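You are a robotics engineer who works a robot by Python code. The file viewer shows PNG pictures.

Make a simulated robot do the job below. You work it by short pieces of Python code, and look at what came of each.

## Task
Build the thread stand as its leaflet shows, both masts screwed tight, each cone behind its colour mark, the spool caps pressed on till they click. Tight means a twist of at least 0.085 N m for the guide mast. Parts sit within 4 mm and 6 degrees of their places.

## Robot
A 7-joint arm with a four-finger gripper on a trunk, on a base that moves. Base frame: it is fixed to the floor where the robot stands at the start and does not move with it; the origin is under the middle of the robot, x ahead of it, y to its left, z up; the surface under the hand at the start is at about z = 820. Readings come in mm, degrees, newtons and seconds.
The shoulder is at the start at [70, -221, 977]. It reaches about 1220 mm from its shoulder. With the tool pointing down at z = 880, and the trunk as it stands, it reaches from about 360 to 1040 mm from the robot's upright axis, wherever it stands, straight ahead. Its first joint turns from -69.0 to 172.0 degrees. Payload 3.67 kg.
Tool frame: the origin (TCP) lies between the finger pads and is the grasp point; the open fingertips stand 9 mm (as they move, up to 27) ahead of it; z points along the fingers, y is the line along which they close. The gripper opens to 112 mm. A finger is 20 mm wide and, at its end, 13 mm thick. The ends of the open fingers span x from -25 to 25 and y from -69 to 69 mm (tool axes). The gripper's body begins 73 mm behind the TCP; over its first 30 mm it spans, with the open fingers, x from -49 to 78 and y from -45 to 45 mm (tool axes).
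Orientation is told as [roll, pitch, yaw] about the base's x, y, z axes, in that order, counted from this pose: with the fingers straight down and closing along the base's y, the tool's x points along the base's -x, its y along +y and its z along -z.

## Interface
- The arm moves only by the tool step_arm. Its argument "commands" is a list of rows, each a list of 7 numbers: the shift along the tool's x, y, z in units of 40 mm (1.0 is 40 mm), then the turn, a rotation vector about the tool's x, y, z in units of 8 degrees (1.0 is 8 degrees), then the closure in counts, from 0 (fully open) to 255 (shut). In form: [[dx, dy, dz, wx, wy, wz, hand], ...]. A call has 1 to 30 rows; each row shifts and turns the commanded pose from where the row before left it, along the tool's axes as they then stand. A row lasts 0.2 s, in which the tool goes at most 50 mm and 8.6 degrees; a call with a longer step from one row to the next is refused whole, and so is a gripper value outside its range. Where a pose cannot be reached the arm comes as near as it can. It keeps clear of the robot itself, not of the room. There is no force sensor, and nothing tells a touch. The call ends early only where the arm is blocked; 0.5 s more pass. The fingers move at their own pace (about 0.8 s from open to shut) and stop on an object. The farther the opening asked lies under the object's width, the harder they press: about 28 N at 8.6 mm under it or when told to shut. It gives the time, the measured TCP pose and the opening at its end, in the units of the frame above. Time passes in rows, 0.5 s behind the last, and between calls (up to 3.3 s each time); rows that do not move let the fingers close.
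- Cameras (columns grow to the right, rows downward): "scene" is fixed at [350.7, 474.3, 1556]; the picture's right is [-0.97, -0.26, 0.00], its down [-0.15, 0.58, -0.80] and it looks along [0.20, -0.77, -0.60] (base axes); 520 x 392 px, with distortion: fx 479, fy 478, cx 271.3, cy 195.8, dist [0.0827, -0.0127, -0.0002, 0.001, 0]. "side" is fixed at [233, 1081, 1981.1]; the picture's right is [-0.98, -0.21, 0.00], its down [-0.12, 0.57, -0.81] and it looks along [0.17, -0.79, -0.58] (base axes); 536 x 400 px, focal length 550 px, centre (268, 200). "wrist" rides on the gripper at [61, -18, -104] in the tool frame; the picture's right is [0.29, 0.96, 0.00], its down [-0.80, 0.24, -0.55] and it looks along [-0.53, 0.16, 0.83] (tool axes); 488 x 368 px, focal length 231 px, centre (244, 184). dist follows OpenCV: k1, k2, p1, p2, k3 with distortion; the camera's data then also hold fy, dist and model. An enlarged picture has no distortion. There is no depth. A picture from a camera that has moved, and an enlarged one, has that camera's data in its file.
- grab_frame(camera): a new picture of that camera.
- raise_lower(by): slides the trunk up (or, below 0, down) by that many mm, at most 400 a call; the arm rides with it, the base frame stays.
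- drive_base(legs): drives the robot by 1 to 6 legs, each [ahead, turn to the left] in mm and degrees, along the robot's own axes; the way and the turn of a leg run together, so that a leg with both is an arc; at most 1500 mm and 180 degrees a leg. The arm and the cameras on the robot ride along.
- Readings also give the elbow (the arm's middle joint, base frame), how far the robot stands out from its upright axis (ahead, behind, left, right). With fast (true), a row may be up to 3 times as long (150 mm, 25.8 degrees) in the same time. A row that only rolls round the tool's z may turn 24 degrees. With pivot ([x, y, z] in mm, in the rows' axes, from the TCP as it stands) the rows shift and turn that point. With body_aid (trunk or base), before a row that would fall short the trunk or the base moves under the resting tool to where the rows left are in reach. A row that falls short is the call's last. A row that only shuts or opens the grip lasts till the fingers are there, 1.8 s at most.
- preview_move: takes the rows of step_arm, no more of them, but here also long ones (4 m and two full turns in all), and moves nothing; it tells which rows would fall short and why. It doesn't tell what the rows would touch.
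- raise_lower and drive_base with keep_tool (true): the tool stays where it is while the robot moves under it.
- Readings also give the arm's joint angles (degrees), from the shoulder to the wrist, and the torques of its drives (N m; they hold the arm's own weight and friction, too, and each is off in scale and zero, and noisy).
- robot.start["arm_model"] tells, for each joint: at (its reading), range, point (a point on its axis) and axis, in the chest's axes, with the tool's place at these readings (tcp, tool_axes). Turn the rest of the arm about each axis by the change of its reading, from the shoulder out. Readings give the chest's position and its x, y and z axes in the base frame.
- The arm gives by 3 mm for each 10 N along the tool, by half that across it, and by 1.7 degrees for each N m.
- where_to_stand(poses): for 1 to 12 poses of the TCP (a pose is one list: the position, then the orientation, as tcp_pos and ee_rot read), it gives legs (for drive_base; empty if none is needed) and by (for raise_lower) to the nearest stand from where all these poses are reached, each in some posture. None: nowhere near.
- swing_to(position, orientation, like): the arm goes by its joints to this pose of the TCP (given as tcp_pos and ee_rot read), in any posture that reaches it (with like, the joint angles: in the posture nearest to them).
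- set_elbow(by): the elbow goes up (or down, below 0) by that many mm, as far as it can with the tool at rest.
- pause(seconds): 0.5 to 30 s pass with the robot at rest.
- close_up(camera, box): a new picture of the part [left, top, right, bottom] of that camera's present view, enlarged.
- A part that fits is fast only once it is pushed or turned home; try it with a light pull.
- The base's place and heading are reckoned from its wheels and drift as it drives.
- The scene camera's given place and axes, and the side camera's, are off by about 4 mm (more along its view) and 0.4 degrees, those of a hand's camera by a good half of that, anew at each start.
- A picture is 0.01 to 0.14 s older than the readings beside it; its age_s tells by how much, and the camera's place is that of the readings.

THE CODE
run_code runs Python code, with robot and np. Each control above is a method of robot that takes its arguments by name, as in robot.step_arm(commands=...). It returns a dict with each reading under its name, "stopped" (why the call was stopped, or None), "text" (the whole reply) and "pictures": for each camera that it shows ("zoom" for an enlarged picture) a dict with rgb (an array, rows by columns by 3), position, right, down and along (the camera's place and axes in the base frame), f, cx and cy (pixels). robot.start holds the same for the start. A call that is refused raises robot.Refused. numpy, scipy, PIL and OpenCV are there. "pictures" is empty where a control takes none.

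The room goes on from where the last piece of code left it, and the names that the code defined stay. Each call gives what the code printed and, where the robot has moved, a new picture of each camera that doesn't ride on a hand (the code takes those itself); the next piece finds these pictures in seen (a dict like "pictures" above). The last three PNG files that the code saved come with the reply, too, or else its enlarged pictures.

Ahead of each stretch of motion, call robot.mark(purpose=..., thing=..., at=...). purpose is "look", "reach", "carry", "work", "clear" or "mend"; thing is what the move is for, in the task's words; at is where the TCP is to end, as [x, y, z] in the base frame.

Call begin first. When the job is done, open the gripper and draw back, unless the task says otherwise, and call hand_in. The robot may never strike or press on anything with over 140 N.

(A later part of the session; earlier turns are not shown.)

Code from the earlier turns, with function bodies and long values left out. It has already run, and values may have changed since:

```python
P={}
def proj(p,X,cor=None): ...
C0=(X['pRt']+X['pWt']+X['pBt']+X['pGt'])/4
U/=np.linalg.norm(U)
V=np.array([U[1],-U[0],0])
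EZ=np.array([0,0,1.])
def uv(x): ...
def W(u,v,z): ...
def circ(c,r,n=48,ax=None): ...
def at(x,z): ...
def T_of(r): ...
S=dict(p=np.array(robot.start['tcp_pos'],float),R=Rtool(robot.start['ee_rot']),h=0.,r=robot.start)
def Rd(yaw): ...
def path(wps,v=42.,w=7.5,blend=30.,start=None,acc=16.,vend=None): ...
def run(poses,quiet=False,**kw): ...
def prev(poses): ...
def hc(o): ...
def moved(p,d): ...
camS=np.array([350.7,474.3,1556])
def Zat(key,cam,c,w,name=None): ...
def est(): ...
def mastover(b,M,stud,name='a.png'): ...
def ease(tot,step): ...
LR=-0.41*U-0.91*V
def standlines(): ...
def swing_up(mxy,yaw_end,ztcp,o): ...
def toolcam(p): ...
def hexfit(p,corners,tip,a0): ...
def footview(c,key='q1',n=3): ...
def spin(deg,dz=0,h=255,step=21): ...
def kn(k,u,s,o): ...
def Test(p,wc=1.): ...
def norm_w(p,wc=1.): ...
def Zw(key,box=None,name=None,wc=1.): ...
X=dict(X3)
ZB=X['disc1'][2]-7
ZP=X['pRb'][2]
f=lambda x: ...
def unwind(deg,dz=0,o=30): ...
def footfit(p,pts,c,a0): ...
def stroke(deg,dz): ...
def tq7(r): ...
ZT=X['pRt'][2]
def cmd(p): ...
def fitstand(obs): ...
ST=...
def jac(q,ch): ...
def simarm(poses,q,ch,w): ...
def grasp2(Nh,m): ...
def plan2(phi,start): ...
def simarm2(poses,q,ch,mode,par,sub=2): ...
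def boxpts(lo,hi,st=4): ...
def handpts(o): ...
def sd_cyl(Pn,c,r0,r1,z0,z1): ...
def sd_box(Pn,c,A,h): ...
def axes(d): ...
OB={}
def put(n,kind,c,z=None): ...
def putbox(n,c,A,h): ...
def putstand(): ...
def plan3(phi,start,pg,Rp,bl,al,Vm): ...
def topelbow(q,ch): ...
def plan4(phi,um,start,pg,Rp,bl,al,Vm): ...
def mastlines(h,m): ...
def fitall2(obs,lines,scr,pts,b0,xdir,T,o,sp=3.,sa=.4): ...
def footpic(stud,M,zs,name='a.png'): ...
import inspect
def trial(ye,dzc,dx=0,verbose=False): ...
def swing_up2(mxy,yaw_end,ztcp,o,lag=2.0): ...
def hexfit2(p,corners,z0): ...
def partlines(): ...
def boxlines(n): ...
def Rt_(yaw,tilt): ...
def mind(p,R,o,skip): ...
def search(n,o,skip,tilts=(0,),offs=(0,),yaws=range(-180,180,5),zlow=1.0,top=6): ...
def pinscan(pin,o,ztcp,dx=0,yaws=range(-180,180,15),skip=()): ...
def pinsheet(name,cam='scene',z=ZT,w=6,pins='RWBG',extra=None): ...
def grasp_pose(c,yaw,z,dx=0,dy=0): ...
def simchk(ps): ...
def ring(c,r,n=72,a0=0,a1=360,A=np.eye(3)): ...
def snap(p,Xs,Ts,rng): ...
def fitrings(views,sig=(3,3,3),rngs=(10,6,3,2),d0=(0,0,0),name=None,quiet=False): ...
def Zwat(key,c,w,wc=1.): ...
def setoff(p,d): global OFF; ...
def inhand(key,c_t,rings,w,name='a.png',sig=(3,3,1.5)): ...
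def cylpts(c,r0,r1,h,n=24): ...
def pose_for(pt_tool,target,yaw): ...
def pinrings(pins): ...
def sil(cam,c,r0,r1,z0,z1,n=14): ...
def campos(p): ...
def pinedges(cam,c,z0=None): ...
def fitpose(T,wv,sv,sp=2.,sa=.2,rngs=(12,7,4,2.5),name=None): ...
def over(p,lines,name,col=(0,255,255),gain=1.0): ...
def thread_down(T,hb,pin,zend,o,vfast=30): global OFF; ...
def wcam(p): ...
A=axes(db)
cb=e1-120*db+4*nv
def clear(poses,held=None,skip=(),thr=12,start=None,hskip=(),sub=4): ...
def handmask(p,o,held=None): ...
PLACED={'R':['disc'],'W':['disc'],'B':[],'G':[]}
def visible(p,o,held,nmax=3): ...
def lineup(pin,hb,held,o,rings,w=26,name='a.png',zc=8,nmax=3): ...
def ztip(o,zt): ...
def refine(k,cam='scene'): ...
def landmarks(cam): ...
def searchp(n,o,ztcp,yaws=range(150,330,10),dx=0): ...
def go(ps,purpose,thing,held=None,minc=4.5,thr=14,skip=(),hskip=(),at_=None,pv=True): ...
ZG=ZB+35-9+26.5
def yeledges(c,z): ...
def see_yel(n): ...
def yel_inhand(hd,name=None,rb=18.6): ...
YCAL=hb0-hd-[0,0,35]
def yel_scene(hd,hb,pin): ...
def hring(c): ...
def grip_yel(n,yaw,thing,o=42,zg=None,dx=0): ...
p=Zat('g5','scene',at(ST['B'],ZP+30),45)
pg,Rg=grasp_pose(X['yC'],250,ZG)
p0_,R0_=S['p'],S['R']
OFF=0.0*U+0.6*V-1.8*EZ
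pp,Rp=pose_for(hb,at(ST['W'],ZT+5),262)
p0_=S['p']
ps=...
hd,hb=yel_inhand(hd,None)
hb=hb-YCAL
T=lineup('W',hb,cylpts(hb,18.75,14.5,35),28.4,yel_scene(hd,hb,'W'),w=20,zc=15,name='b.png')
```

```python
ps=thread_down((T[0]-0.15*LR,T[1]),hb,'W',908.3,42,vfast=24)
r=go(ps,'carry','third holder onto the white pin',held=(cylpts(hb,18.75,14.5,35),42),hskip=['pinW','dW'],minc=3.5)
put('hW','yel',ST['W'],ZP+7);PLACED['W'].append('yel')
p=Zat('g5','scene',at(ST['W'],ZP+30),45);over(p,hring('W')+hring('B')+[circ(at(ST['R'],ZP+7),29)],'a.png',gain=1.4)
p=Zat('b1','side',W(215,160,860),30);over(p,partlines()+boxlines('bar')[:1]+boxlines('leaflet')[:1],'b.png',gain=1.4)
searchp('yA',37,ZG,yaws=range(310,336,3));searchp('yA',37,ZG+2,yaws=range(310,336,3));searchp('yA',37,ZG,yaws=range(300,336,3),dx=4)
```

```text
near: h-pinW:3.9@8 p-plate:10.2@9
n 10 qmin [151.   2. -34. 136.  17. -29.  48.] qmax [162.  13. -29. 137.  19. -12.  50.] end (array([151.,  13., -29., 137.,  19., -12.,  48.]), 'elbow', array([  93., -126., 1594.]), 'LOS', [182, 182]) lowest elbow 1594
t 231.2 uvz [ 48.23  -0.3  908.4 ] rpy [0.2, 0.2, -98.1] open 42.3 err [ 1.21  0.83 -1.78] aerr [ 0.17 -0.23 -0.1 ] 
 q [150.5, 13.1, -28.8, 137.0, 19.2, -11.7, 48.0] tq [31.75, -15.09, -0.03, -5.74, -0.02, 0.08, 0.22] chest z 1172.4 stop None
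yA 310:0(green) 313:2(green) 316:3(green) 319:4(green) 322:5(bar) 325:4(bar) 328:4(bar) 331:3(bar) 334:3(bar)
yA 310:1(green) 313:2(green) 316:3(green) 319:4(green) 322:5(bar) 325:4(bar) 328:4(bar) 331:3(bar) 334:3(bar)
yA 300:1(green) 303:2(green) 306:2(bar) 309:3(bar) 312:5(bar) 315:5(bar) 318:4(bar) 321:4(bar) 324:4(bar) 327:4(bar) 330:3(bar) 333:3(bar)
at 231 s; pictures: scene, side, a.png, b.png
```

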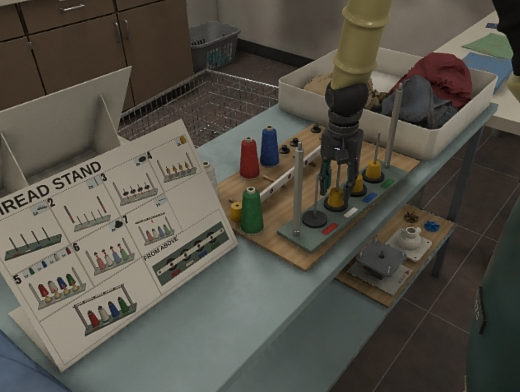

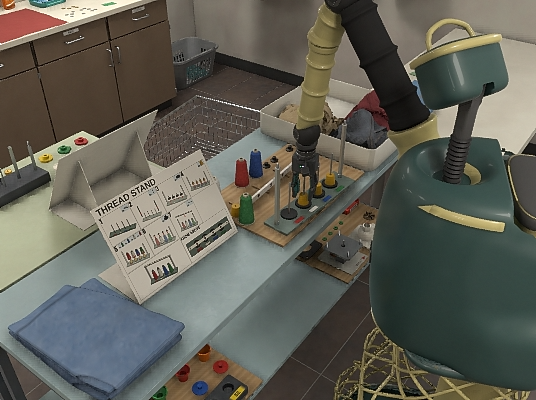

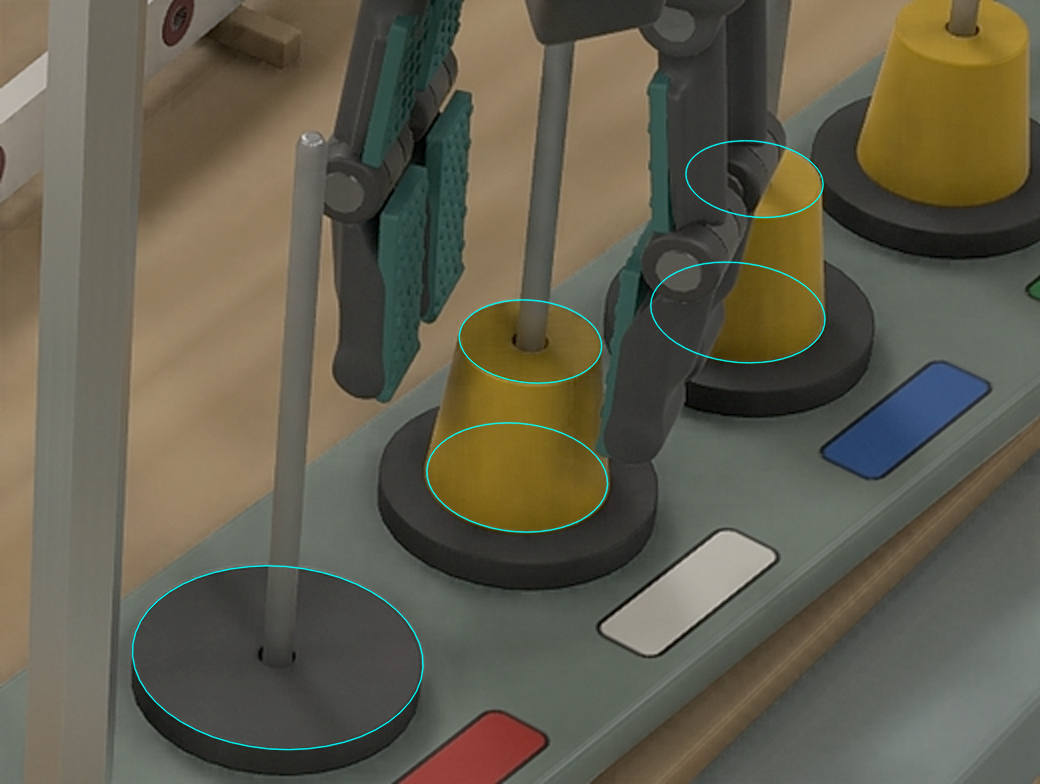

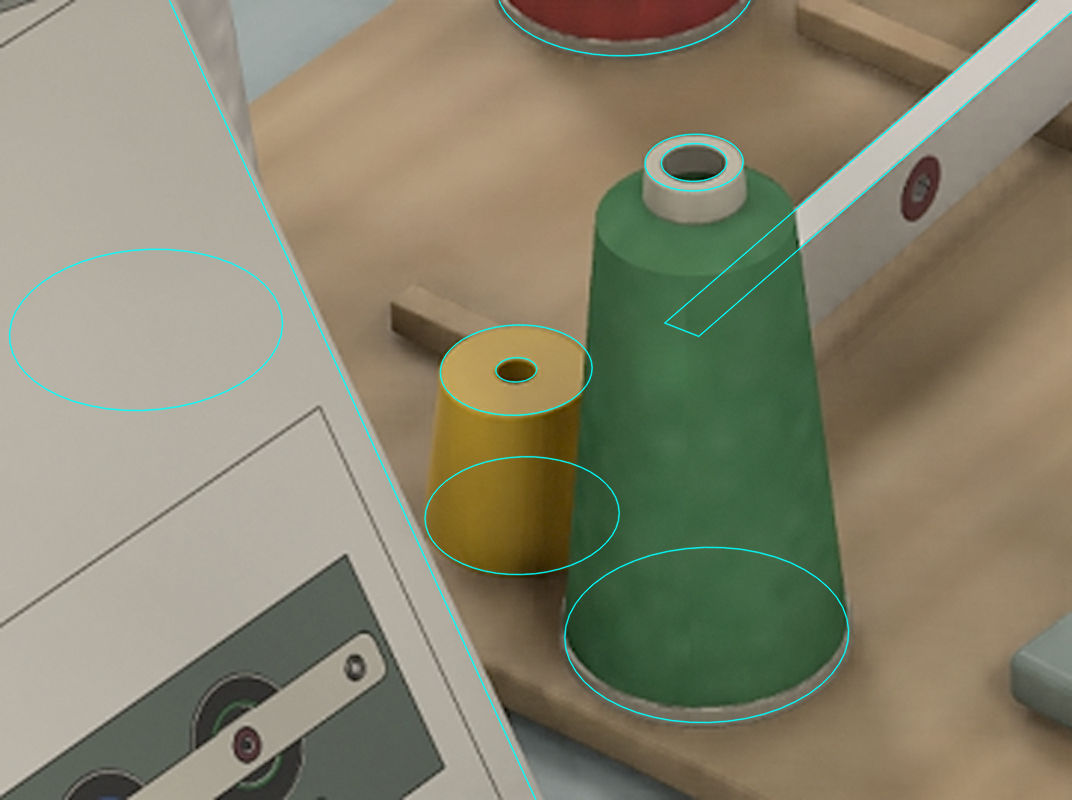

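```python
OFF=0.3*U+0.9*V-1.8*EZ
pg,Rg=grasp_pose(X['yA'],323,ZG)
p0_,R0_=S['p'],S['R']
ps=path([(p0_+108*EZ,R0_,hc(42),None,26),(W(95,105,1018),Rd(285),hc(38),None,50),(at(pg+6*V-8*U,1000),Rg,hc(37),None,30),(pg+60*EZ+2*V,Rg,hc(37),30,25),(pg+24*EZ,Rg,hc(37),22,0)],blend=30)
r=go(ps,'reach','fourth yellow holder',at_=pg,thr=20)
see_yel('yA');d=P['g1']['T'][0]-OFF-S['p']
p2=Zw('g2',[150,20,390,200]);q=moved(p2,np.concatenate([-d,[0,0,0]]));over(q,boxlines('bar')+[circ(at(X['green'],ZB),27),circ(at(X['yA'],ZB+35),14.5)],'b.png',gain=1.3)
```

```text
near: h-pinW:6.3@0 h-hW:6.4@0 h-green:8.4@16 h-leaflet:15.6@16 h-yA:15.7@16
n 17 qmin [141.   4. -33. 114.  -1. -34.  24.] qmax [160.  12. -10. 137.  19. -13.  49.] end (array([141.,   9., -10., 114.,  -1., -26.,  24.]), 'elbow', array([ 170.,  -75., 1547.]), 'LOS', [179, 180]) lowest elbow 1547
t 235.0 uvz [218.55 162.24 909.9 ] rpy [-0.1, -0.2, -37.3] open 37.0 err [1.44 0.47 0.22] aerr [-0.2 -0.1 -0.3] 
 q [140.8, 8.4, -9.9, 114.3, -0.7, -25.7, 24.9] tq [44.55, -9.25, 0.51, -9.83, -0.04, 0.07, 0.31] chest z 1172.4 stop None
shift uvz [-1.06 -0.08 -0.01] inliers 34 of 56
OFF uvz [ 2.33  0.81 -0.76]
at 235 s; pictures: scene, side, a.png, b.png
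```

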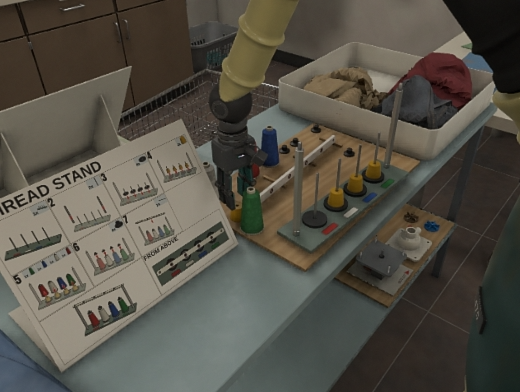

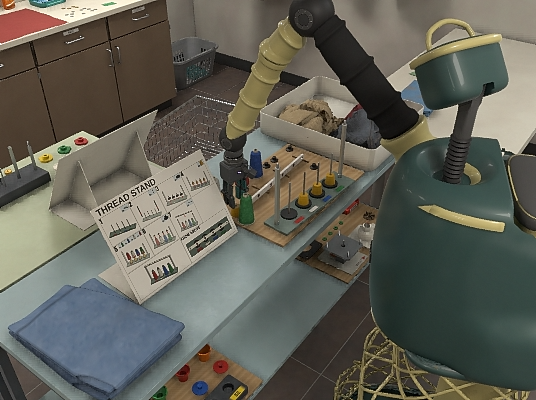

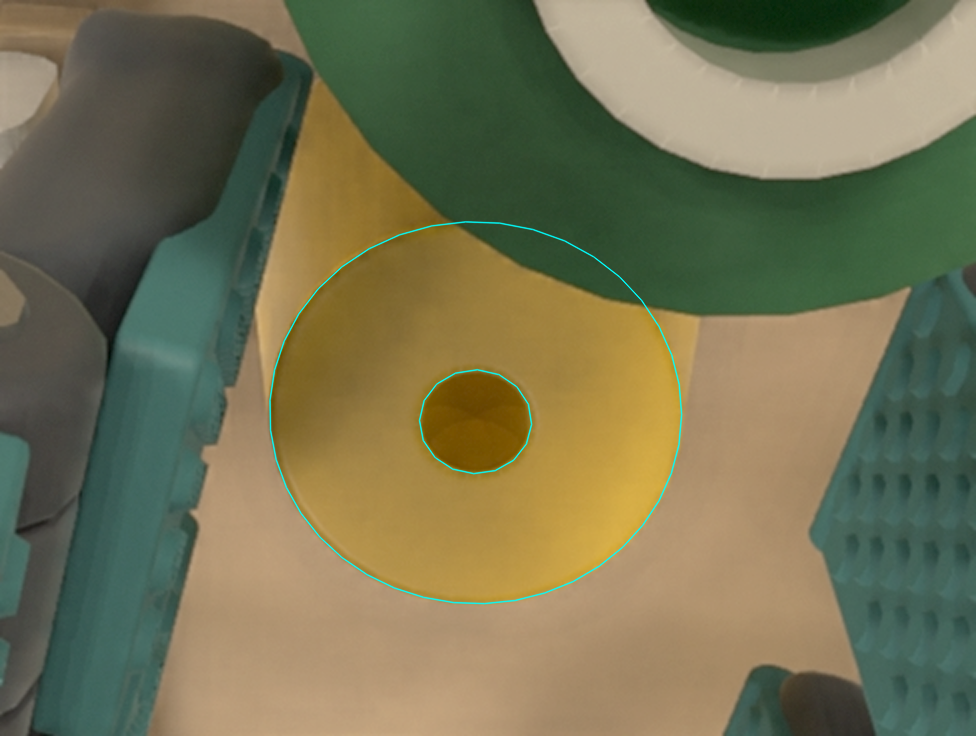

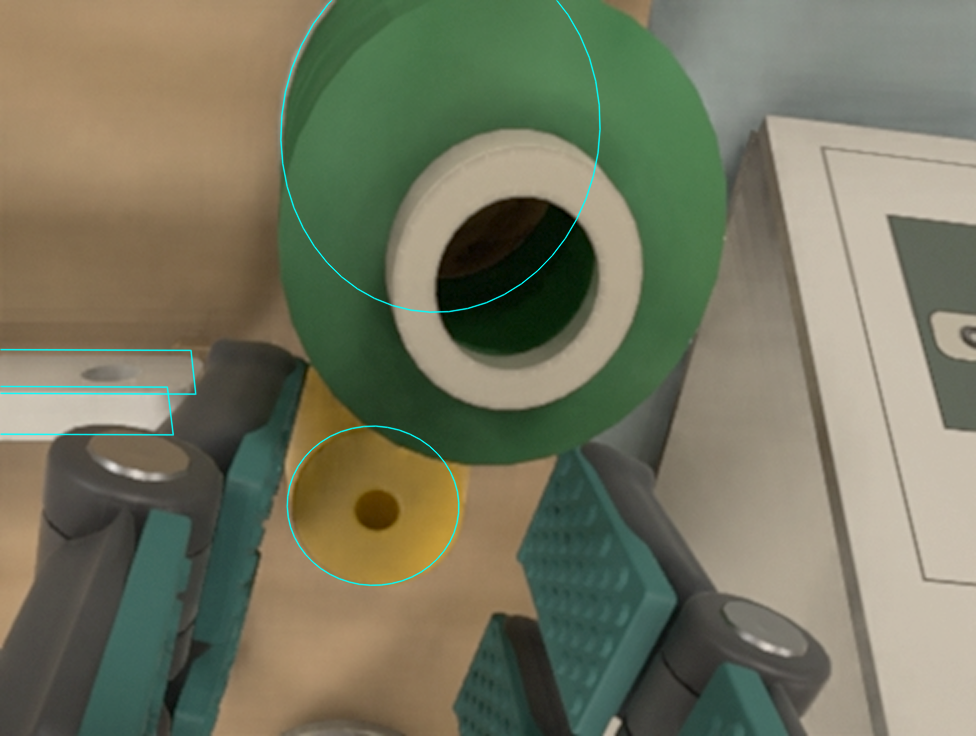

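```python
putbox('bar',cb+0.8*V,A,[199.3,4,11])
searchp('yA',36.5,ZG+1,yaws=range(314,330,2))
pg,Rg=grasp_pose(X['yA'],321.5,ZG+1)
ps=path([(pg+10*EZ+0.6*U,Rg,hc(37),9,4),(pg+0.6*U,Rg,hc(37),7)]);m=clear(ps,thr=8,skip=['yA']);assert m>2
robot.mark(purpose='reach',thing='fourth yellow holder',at=list(pg))
r=run(ps+[(pg+0.3*U,Rg,255)]);assert 26<r['opening']<33
p=Zw('g3',[200,100,310,183],'a.png')
Zat('g5','scene',W(180,150,860),40,'b.png');
```

```text
yA 314:2(bar) 316:3(bar) 318:4(bar) 320:3(bar) 322:3(bar) 324:2(bar) 326:2(bar) 328:2(bar)
near: h-bar:3.3@3 h-green:5.2@3
t 237.3 uvz [215.95 162.3  885.6 ] rpy [0.1, 0.2, -38.6] open 29.0 err [ 0.57  0.44 -0.04] aerr [ 0.2   0.09 -0.1 ] 
 q [138.4, 9.0, -9.9, 113.9, -0.1, -23.8, 25.3] tq [42.25, -8.24, 0.31, -8.78, -0.2, 0.1, 0.19] chest z 1172.4 stop None
at 237 s; pictures: scene, side, a.png, b.png
```

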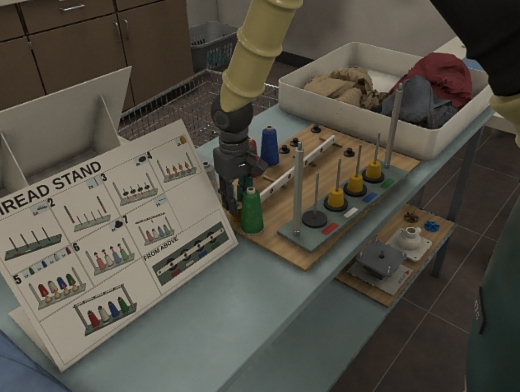

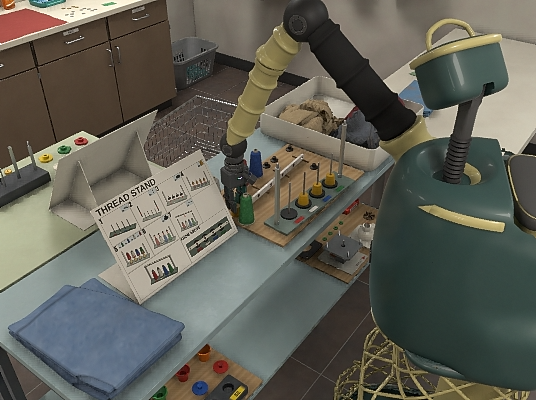

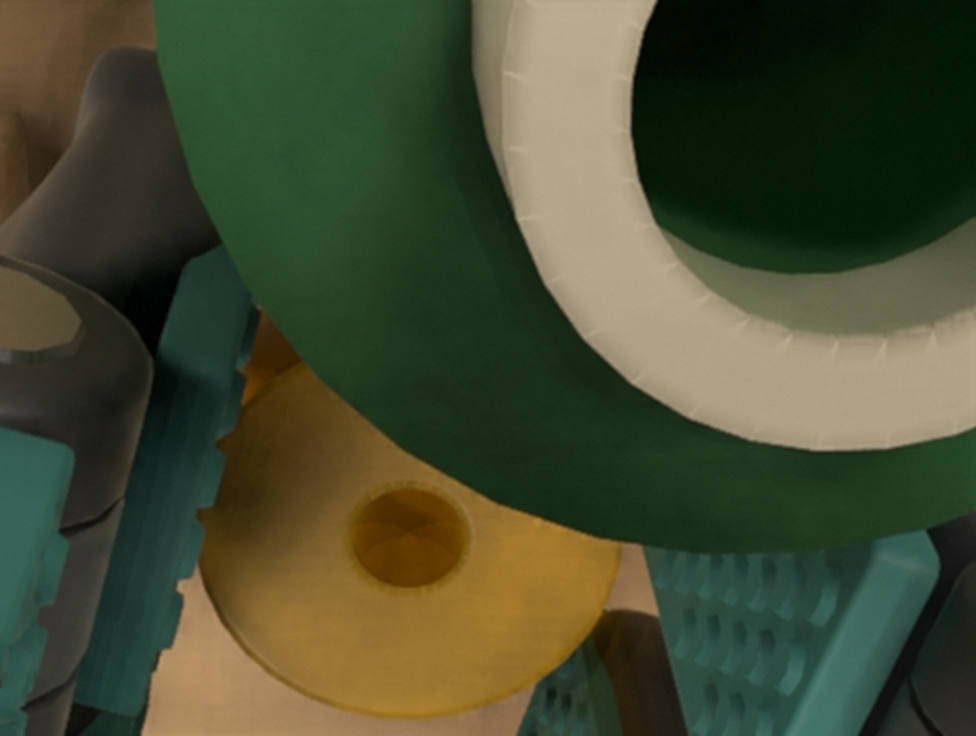

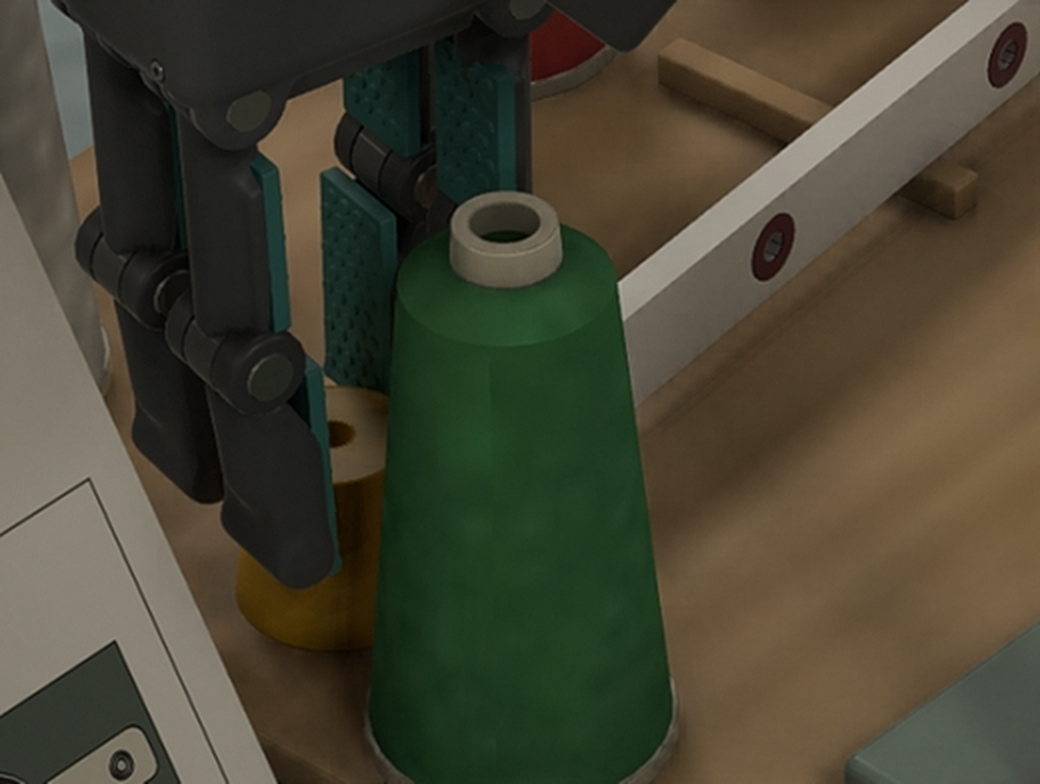

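```python
OB.pop('yA');X.pop('yA');hd=np.array([0,0,18.8]);hb=hd+[0,0,35]
pinscan('R',40,908.5,0,yaws=range(300,345,4))
p0_=S['p'];Rg=S['R']
OFF=1.0*U+0.5*V-1.2*EZ
pp,Rp=pose_for(hb,at(ST['R'],ZT+5),332)
ps=path([(p0_+50*EZ+2*V,Rg,255,28,15),(W(192,165,985),Rg,255,None,30),(W(122,95,pp[2]+12),Rp,255,None,40),(pp+12*EZ-3*U,Rp,255,None,14),(pp,Rp,255,12)],blend=45)
r=go(ps,'carry','fourth holder onto the red pin',held=(cylpts(hb,18.75,14.5,35),29),minc=3.5)
hd,hb=yel_inhand(hd,None);hb=hb-YCAL
T=lineup('R',hb,cylpts(hb,18.75,14.5,35),28.4,yel_scene(hd,hb,'R'),w=20,zc=15,name='b.png')
```

```text
R 0 300:4 304:5 308:7 312:8 316:10 320:11 324:12 328:12 332:12 336:13 340:12 344:11
near: p-board:1.7@0 h-green:4.6@0 h-bar:5.5@0 p-green:6.7@0 p-rest183:11.1@0 p-bar:13.1@0
n 11 qmin [139.   9. -19. 114.  -9. -34.  14.] qmax [168.  11. -10. 136.  -0. -25.  25.] end (array([167.,   9., -19., 136.,  -9., -29.,  15.]), 'elbow', array([  81., -254., 1662.]), 'LOS', [190, 187]) lowest elbow 1538
t 240.0 uvz [ 126.72    5.33 1035.5 ] rpy [0.0, 0.1, -28.3] open 29.0 err [-0.09  1.3  -1.69] aerr [ 0.05  0.09 -0.3 ] 
 q [166.5, 9.2, -18.5, 135.8, -8.8, -28.8, 15.9] tq [26.42, -11.85, 1.43, -10.33, -0.02, 0.11, 0.27] chest z 1171.9 stop None
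top [ 0.7   0.08 18.46] bottom - top [ 0.53 -0.04 -0.  ]
landmarks ['tipsR', 'pinW', 'pinB']
pose shift uvz [ 0.45  0.56 -0.65] rot [-0.19  0.04 -0.14] [(7, 7), (32, 38), (36, 37), (32, 45)]
hole - pin [0.16 0.44 4.05] true-cmd [ 0.9   1.65 -2.5 ]
at 240 s; pictures: scene, side, b.png
```

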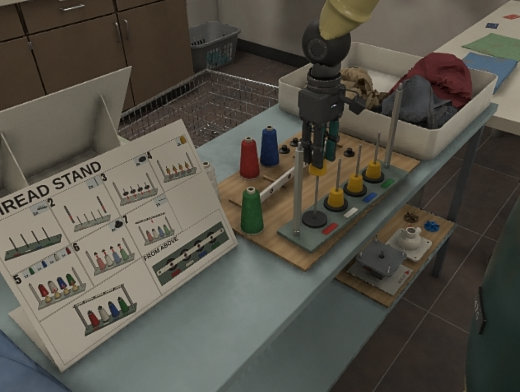

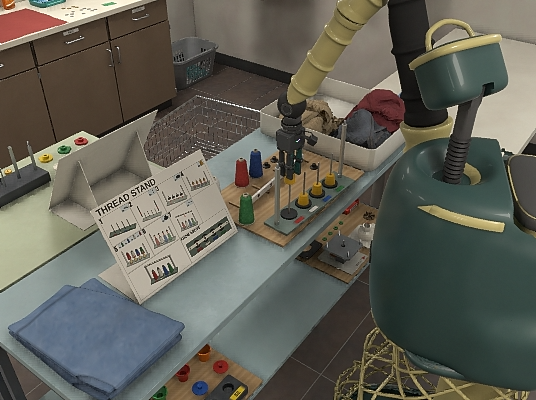

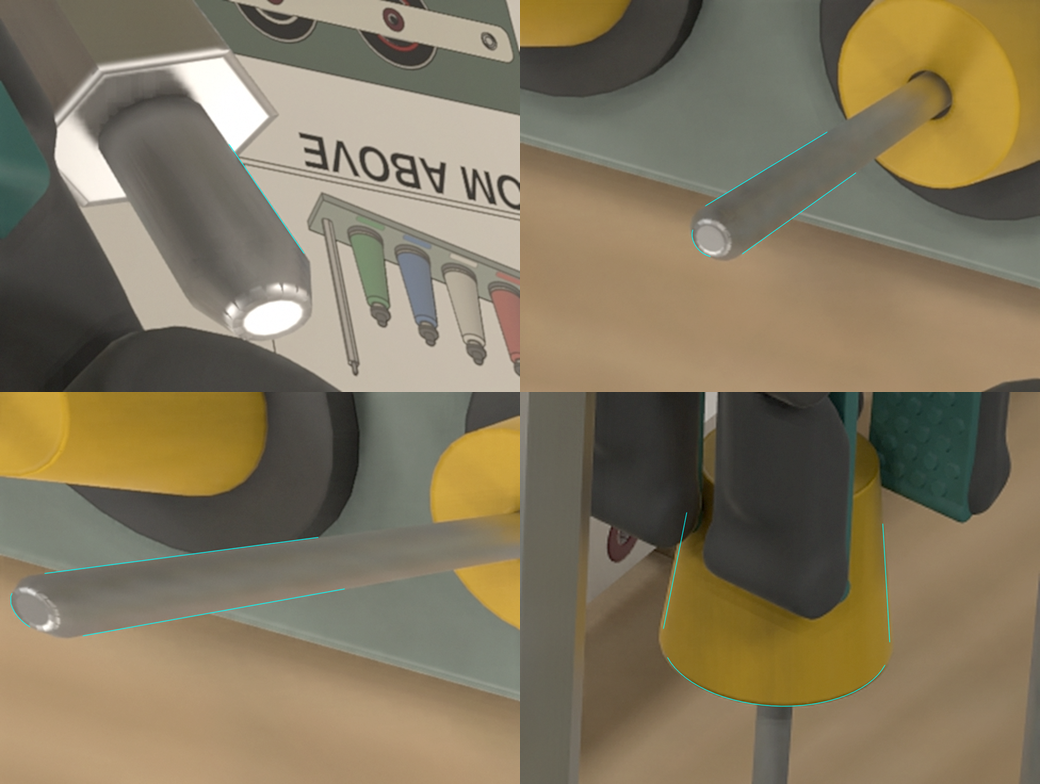

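```python
ps=thread_down(T,hb,'R',908.5,40,vfast=24)
r=go(ps,'carry','fourth holder onto the red pin',held=(cylpts(hb,18.75,14.5,35),40),hskip=['pinR','dR'],minc=3.5)
put('hR','yel',ST['R'],ZP+7);PLACED['R'].append('yel')
p=Zat('g5','scene',at(ST['W'],ZP+40),65);over(p,sum([hring(c) for c in 'RWBG'],[]),'a.png',gain=1.4)
c=X['green'];p=Zat('b1','scene',at(c,ZB+55),40)
over(p,[circ(at(c,ZB+z),r_) for z,r_ in ((0,27),(3,27),(96,18.5),(103,9),(110,9))],'b.png',gain=1.4)
ZGC=ZB+88+26.4
for n in ['green','white','red','blue']: searchp(n,52,ZGC,yaws=range(230,440,15))
for pin in 'RG': pinscan(pin,50,ZGC+21,0,yaws=range(230,440,10))
```

```text
near: h-pinR:4.1@8 p-plate:9.7@9 h-mastR:12.7@3
n 10 qmin [151.   9. -19. 136. -10. -28.  16.] qmax [166.  13. -17. 137.  -9. -12.  16.] end (array([151.,  13., -17., 137., -10., -12.,  16.]), 'elbow', array([ 104., -127., 1595.]), 'LOS', [177, 179]) lowest elbow 1595
t 242.6 uvz [126.81   5.29 909.6 ] rpy [-0.1, 0.2, -28.3] open 39.7 err [ 0.16  1.69 -1.4 ] aerr [ 0.01  0.22 -0.3 ] 
 q [150.4, 12.4, -17.3, 136.6, -9.0, -11.9, 16.0] tq [33.37, -12.11, 1.04, -6.54, -0.06, 0.0, 0.23] chest z 1171.9 stop None
green 230:36 245:27 260:22 275:24 290:28 305:27 320:15 335:5(mastR) 350:10 365:21 380:43 395:44 410:36 425:27
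white 230:-3(leaflet) 245:-3(leaflet) 260:-3(leaflet) 275:4(leaflet) 290:15 305:5(leaflet) 320:8(leaflet) 335:13 350:13 365:8(leaflet) 380:6(leaflet) 395:11 410:3(leaflet) 425:7(leaflet)
red 230:34 245:40 260:32 275:23 290:16 305:14 320:19 335:21 350:18 365:14 380:17 395:26 410:34 425:40
blue 230:34 245:40 260:32 275:23 290:16 305:14 320:19 335:21 350:18 365:14 380:17 395:26 410:34 425:40
R 0 230:-6 240:-8 250:3 260:14 270:20 280:14 290:7 300:3 310:4 320:7 330:9 340:8 350:6 360:2 370:5 380:10 390:5 400:2 410:5 420:6 430:6
G 0 230:5 240:7 250:6 260:4 270:3 280:9 290:7 300:3 310:4 320:8 330:9 340:8 350:6 360:2 370:5 380:-1 390:-6 400:-7 410:-6 420:-8 430:3
at 243 s; pictures: scene, side, a.png, b.png
```

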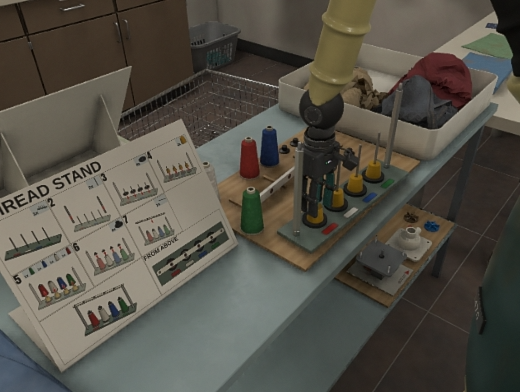

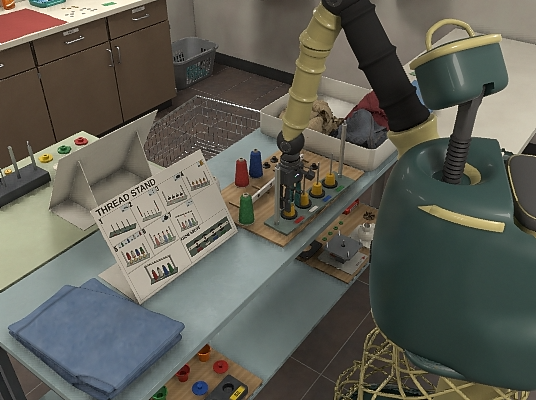

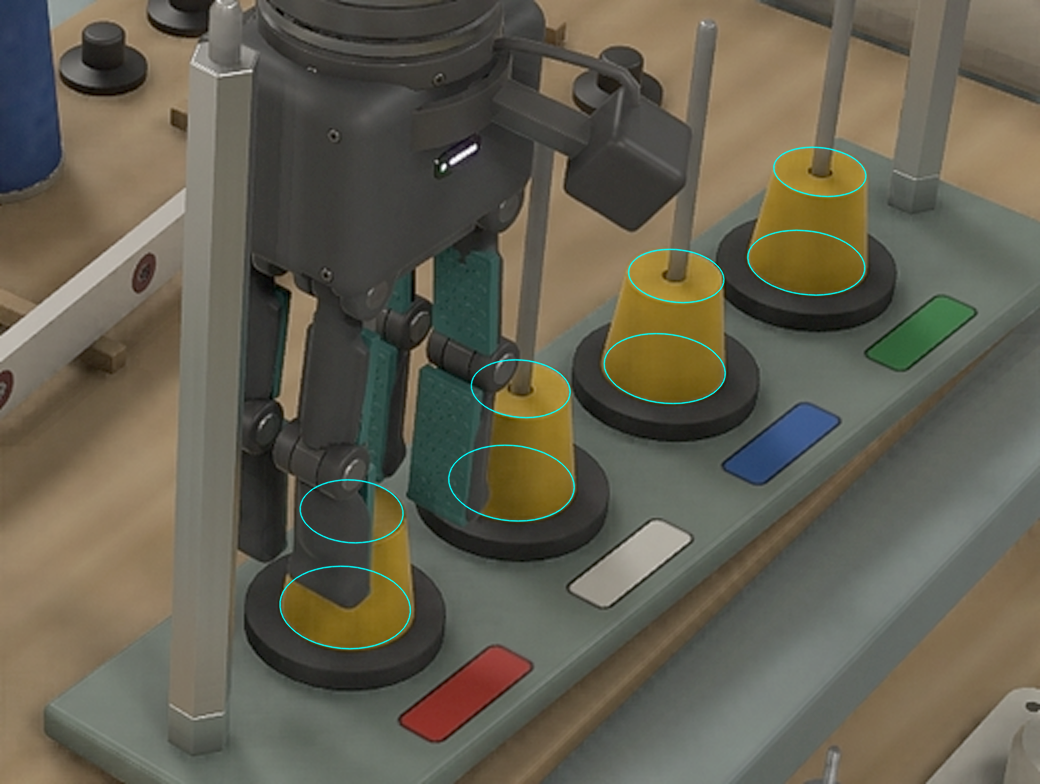

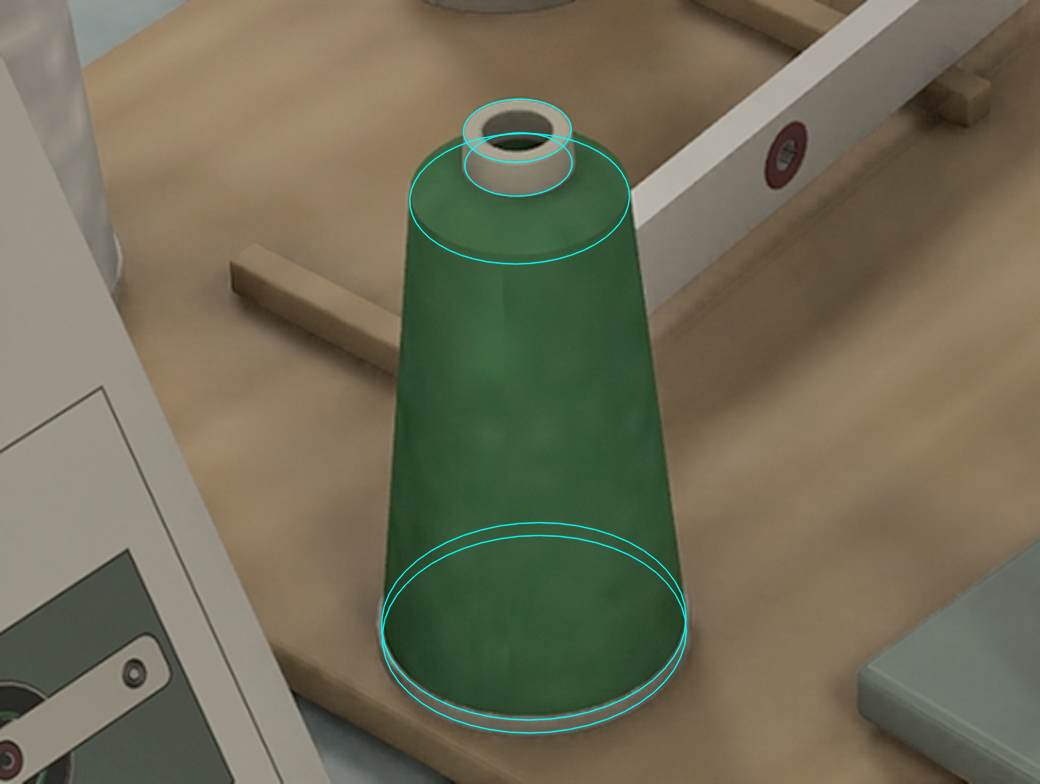

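```python
def put_cone(n,c,z): OB[n]=lambda Pn:np.minimum(sd_cyl(Pn,c,27.7,18.3,z,z+100),sd_cyl(Pn,c,9.3,9.3,z,z+110))
for n in ['green','white','red','blue']: put_cone(n,X[n],ZB)
ZCONE=ZP+7+110
def conepts(hb): return np.concatenate([cylpts(hb,27.7,18.3,100),cylpts(hb-[0,0,100],9,9,10)])
OFF=1.0*U+0.9*V-1.5*EZ
pg,Rg=grasp_pose(X['green'],290,ZGC)
p0_,R0_=S['p'],S['R']
ps=path([(p0_-R0_[:,0]*62+34*EZ,R0_,hc(40),None,26),(W(150,112,1000),Rd(305),hc(52),None,30),(pg+52*EZ,Rg,hc(52),None,20),(pg+30*EZ,Rg,hc(52),20,0)],blend=30)
clear(ps,thr=20);simchk(ps)
hb=np.array([0,0,ZGC-ZB]);pp,Rp=pose_for(hb,at(ST['G'],ZT+6),281)
ps2=path([(pg,Rg,255),(pg+50*EZ,Rg,255),(W(60,105,1060),Rp,255,None,80),(W(-92,50,pp[2]+8),Rp,255,None,40),(pp+4*EZ,Rp,255,None,4),(pp,Rp,255,12)],start=ps[-1])
simchk(ps+ps2);prev(ps+ps2)
for pin in 'RWB':
    pp,Rp=pose_for(hb,at(ST[pin],ZT+6),275);ps2=path([(pg,Rg,255),(pg+50*EZ,Rg,255),(pp+70*V,Rp,255),(pp,Rp,255)],start=ps[-1]);simchk(ps+ps2);prev(ps+ps2)
```

```text
near: h-hR:5.1@0 h-pinR:6.3@0 h-mastR:9.5@6 h-green:19.4@10
n 11 qmin [149.  -0. -18. 121.  -9. -32.  15.] qmax [153.  13. -14. 136.  14. -13.  45.] end (array([149.,   0., -14., 121.,  14., -29.,  45.]), 'elbow', array([ 218., -156., 1600.]), 'LOS', [183, 183]) lowest elbow 1597
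n 26 qmin [147.  -0. -53. 121.  -9. -41.  15.] qmax [169.  13. -13. 136.  15. -13.  45.] end (array([169.,   7., -53., 129.,   8., -39.,  20.]), 'elbow', array([  72., -285., 1671.]), 'LOS', [204, 196]) lowest elbow 1588
every row is in reach
n 21 qmin [147.  -4. -26. 121.  -9. -40.  15.] qmax [168.  13. -13. 136.  15. -13.  50.] end (array([168.,  -4., -25., 134.,  14., -38.,  49.]), 'elbow', array([ 184., -317., 1675.]), 'LOS', [196, 190]) lowest elbow 1588
every row is in reach
n 22 qmin [147.  -0. -34. 121.  -9. -40.  15.] qmax [170.  13. -13. 136.  15. -13.  45.] end (array([170.,  -0., -34., 134.,  10., -38.,  44.]), 'elbow', array([ 137., -311., 1678.]), 'LOS', [199, 192]) lowest elbow 1589
every row is in reach
n 24 qmin [147.  -0. -44. 121.  -9. -40.  15.] qmax [169.  13. -13. 136.  15. -13.  45.] end (array([169.,   2., -44., 133.,  10., -38.,  33.]), 'elbow', array([ 113., -297., 1676.]), 'LOS', [201, 194]) lowest elbow 1589
every row is in reach
at 243 s; pictures: scene, side
```

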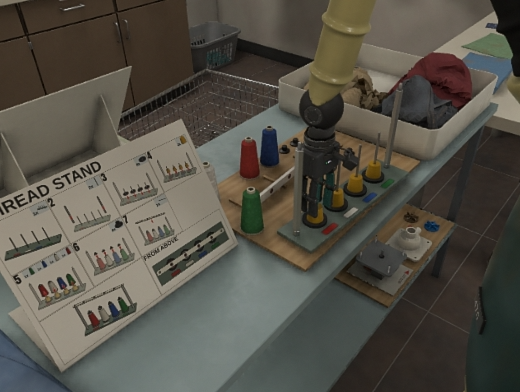

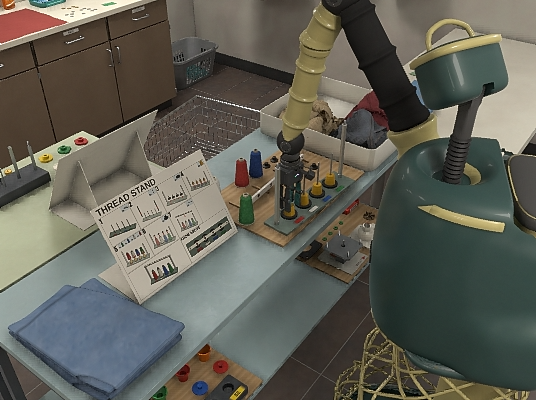

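```python
r=go(ps,'reach','green cone',at_=pg)
def neck(c): return [ring(c,8.85,36),ring(c,6,28)]
def see_cone(n,name='a.png'):
    c=X[n];p=Zwat('g1',at(c,ZB+100),50)
    d=fitrings([(p,neck(at(c,ZB+110)))],name=name,sig=(3,3,.05));setoff(p,d)
def cone_inhand(hd,name=None):
    p=Zw('g3',None);q=toolcam(p);x,y=proj(q,hd+[0,0,40])/2;w=85
    p=Zw('g3',[round(x-w),round(y-w*.754),round(x+w),round(y+w*.754)]);q=toolcam(p)
    hd=hd+fitrings([(q,neck(hd))],sig=(3,3,.05),quiet=True)
    b=hd+[0,0,107];rs=[ring(b,27.7,30,-60,50)]
    d=fitrings([(q,rs)],sig=(3,3,.005),quiet=True,rngs=(16,9,4,2))
    if name: over(q,[a for a,b_ in neck(hd)]+[rs[0][0]+d],name,gain=1.3)
    print('top',np.round(hd,2),'bottom - top',np.round(d,2));return hd,b+d+[0,0,3]
def grip_cone(n,yaw,name='b.png'):
    see_cone(n);assert np.linalg.norm(OFF[:2])<6
    pg,Rg=grasp_pose(X[n],yaw,ZGC)
    ps=path([(pg+14*EZ,Rg,hc(52),14,6),(pg,Rg,hc(52),14)]);assert clear(ps,thr=12,skip=[n])>4
    robot.mark(purpose='reach',thing=n+' cone',at=list(pg))
    r=run(ps+[(pg,Rg,255)]);assert 33<r['opening']<43
    hd,hb=cone_inhand(np.array([0,0,ZGC-ZB-110]),name);OB.pop(n);X.pop(n);return hd,hb
hd,hb=grip_cone('green',290)
```

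```text
near: h-hR:5.1@0 h-pinR:6.3@0 h-mastR:9.5@6
n 11 qmin [149.  -0. -18. 121.  -9. -32.  15.] qmax [153.  13. -14. 136.  14. -13.  45.] end (array([149.,   0., -14., 121.,  14., -29.,  45.]), 'elbow', array([ 218., -156., 1600.]), 'LOS', [183, 183]) lowest elbow 1597
t 245.3 uvz [225.04 110.96 974.8 ] rpy [-0.2, 0.0, -70.1] open 51.5 err [ 0.64  0.85 -2.48] aerr [-0.07  0.19 -0.1 ] 
 q [148.8, 0.3, -13.4, 121.1, 13.6, -29.0, 46.5] tq [39.71, -4.4, -1.86, -10.36, -0.16, 0.08, 0.18] chest z 1172.1 stop None
shift uvz [-0.71 -0.57 -0.  ] inliers 31 of 64
OFF uvz [ 1.62  1.42 -2.47]
near: 
t 247.0 uvz [223.25 111.86 946.5 ] rpy [-0.2, 0.0, -70.1] open 36.3 err [-0.52  2.27 -1.75] aerr [-0.07  0.19 -0.1 ] 
 q [146.1, 1.4, -12.9, 121.2, 13.9, -26.0, 46.0] tq [39.45, -6.25, -1.22, -9.87, 0.02, -0.1, 0.22] chest z 1172.0 stop None
top [ 1.72 -0.08  4.4 ] bottom - top [-1.77 -0.11  0.  ]
at 247 s; pictures: scene, side, a.png, b.png
```

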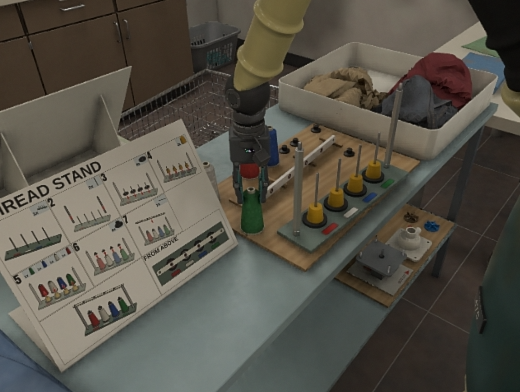

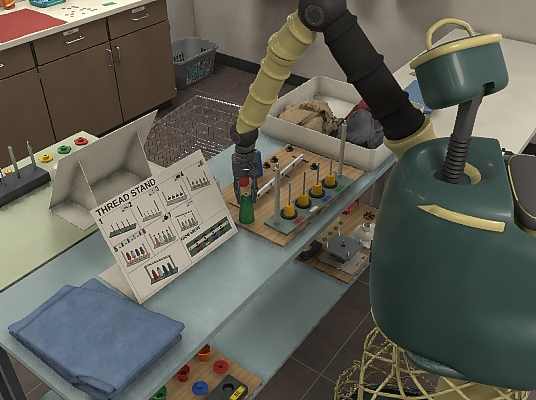

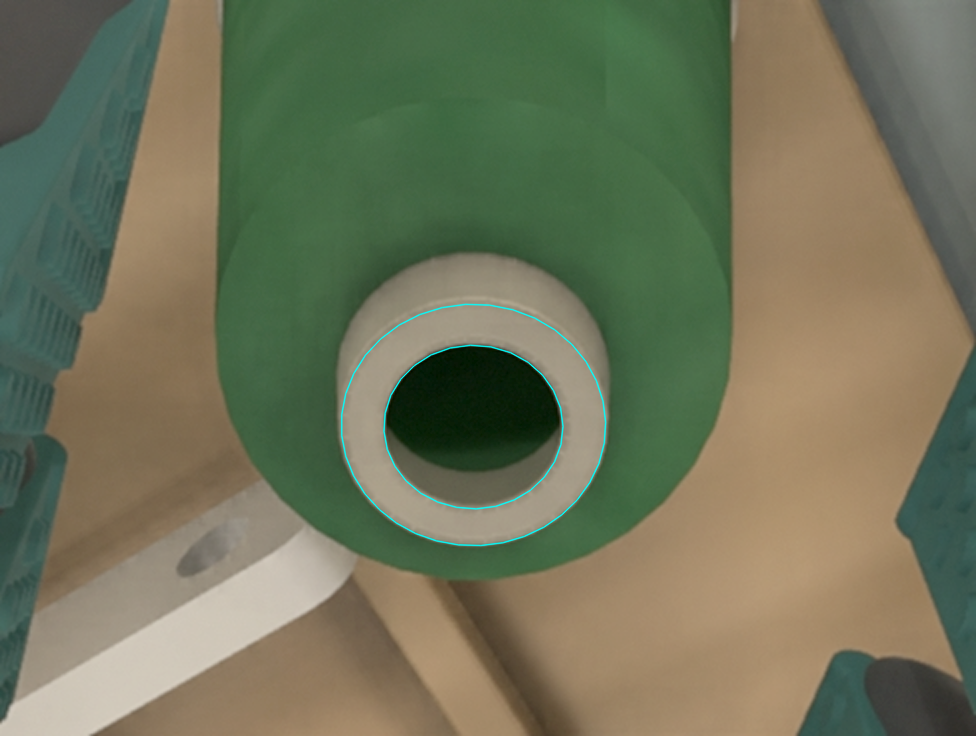

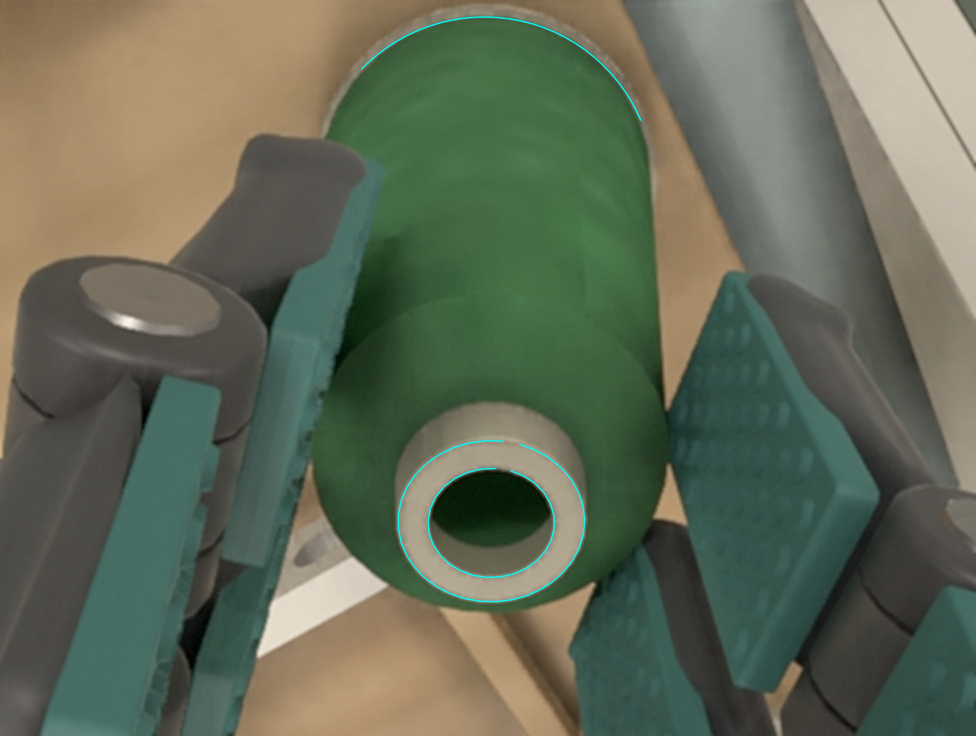

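```python
exec(inspect.getsource(cone_inhand).replace('ring(b,27.7,30','ring(b,26.4,30'))
hd,hb=cone_inhand(hd+[0,0,.5])
OFF=0.8*U+0.6*V-1.6*EZ
pp,Rp=pose_for(hb,at(ST['G'],ZT+6),281);p0_=S['p'];Rg=S['R']
ps=path([(p0_+48*EZ,Rg,255,30,25),(W(110,118,1050),Rg,255,None,70),(W(-88,62,pp[2]+10),Rp,255,None,40),(pp+6*EZ,Rp,255,None,6),(pp,Rp,255,12)],blend=45)
r=go(ps,'carry','green cone onto the green pin',held=(conepts(hb),36.3))
hd,hb=cone_inhand(hd,'b.png')
def cone_scene(hd,hb):
    Tt=T_of(S['r']);e=Tt[1].T@(np.array(camS)-Tt[0]);a=np.degrees(np.arctan2(e[1],e[0]));s=np.array([-e[1],e[0],0]);s/=np.linalg.norm(s);t=np.linspace(.08,.6,14)[:,None]
    L=[ring(hb,27.6,30,a-75,a+75)]
    for sg in (1,-1):
        A_,B_=hb-[0,0,3]+sg*26.6*s,hd+[0,0,12]+sg*18.5*s;L.append((A_+(B_-A_)*t,np.tile((B_-A_)/np.linalg.norm(B_-A_),(14,1))))
    return L
T=lineup('G',hb,conepts(hb),36.3,cone_scene(hd,hb),w=36,zc=35,name='a.png');print('neck - pin',uv(T[0]+T[1]@hd)-uv(at(ST['G'],ZT)))
```

```text
top [ 1.34 -0.    4.9 ] bottom - top [ 0.01 -0.35 -0.  ]
near: p-board:2.8@0 p-pinG:13.2@11
n 14 qmin [147.   0. -53. 121.   0. -41.  20.] qmax [169.  11. -13. 129.  14. -27.  46.] end (array([169.,   7., -53., 129.,   7., -39.,  20.]), 'elbow', array([  70., -285., 1671.]), 'LOS', [204, 196]) lowest elbow 1591
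t 250.4 uvz [-112.     -9.02 1099.5 ] rpy [0.1, 0.0, -78.8] open 36.3 err [ 1.39  1.41 -0.19] aerr [ 0.02 -0.1   0.2 ] 
 q [162.9, 2.5, -56.2, 129.2, 19.7, -40.7, 8.5] tq [23.2, -18.25, -2.73, -12.39, 0.0, 0.09, 0.28] chest z 1171.8 stop None
top [ 1.29 -0.03  4.9 ] bottom - top [ 1.09 -0.75 -0.  ]
landmarks ['pinB', 'footB', 'blue']
pose shift uvz [0.23 0.01 0.69] rot [-0.    0.04 -0.01] [(34, 34), (28, 28), (45, 56), (36, 54)]
hole - pin [ 1.05 -0.11  7.34] true-cmd [ 1.27  1.44 -0.26]
neck - pin [  0.61   1.13 117.34]
at 250 s; pictures: scene, side, b.png, a.png
```

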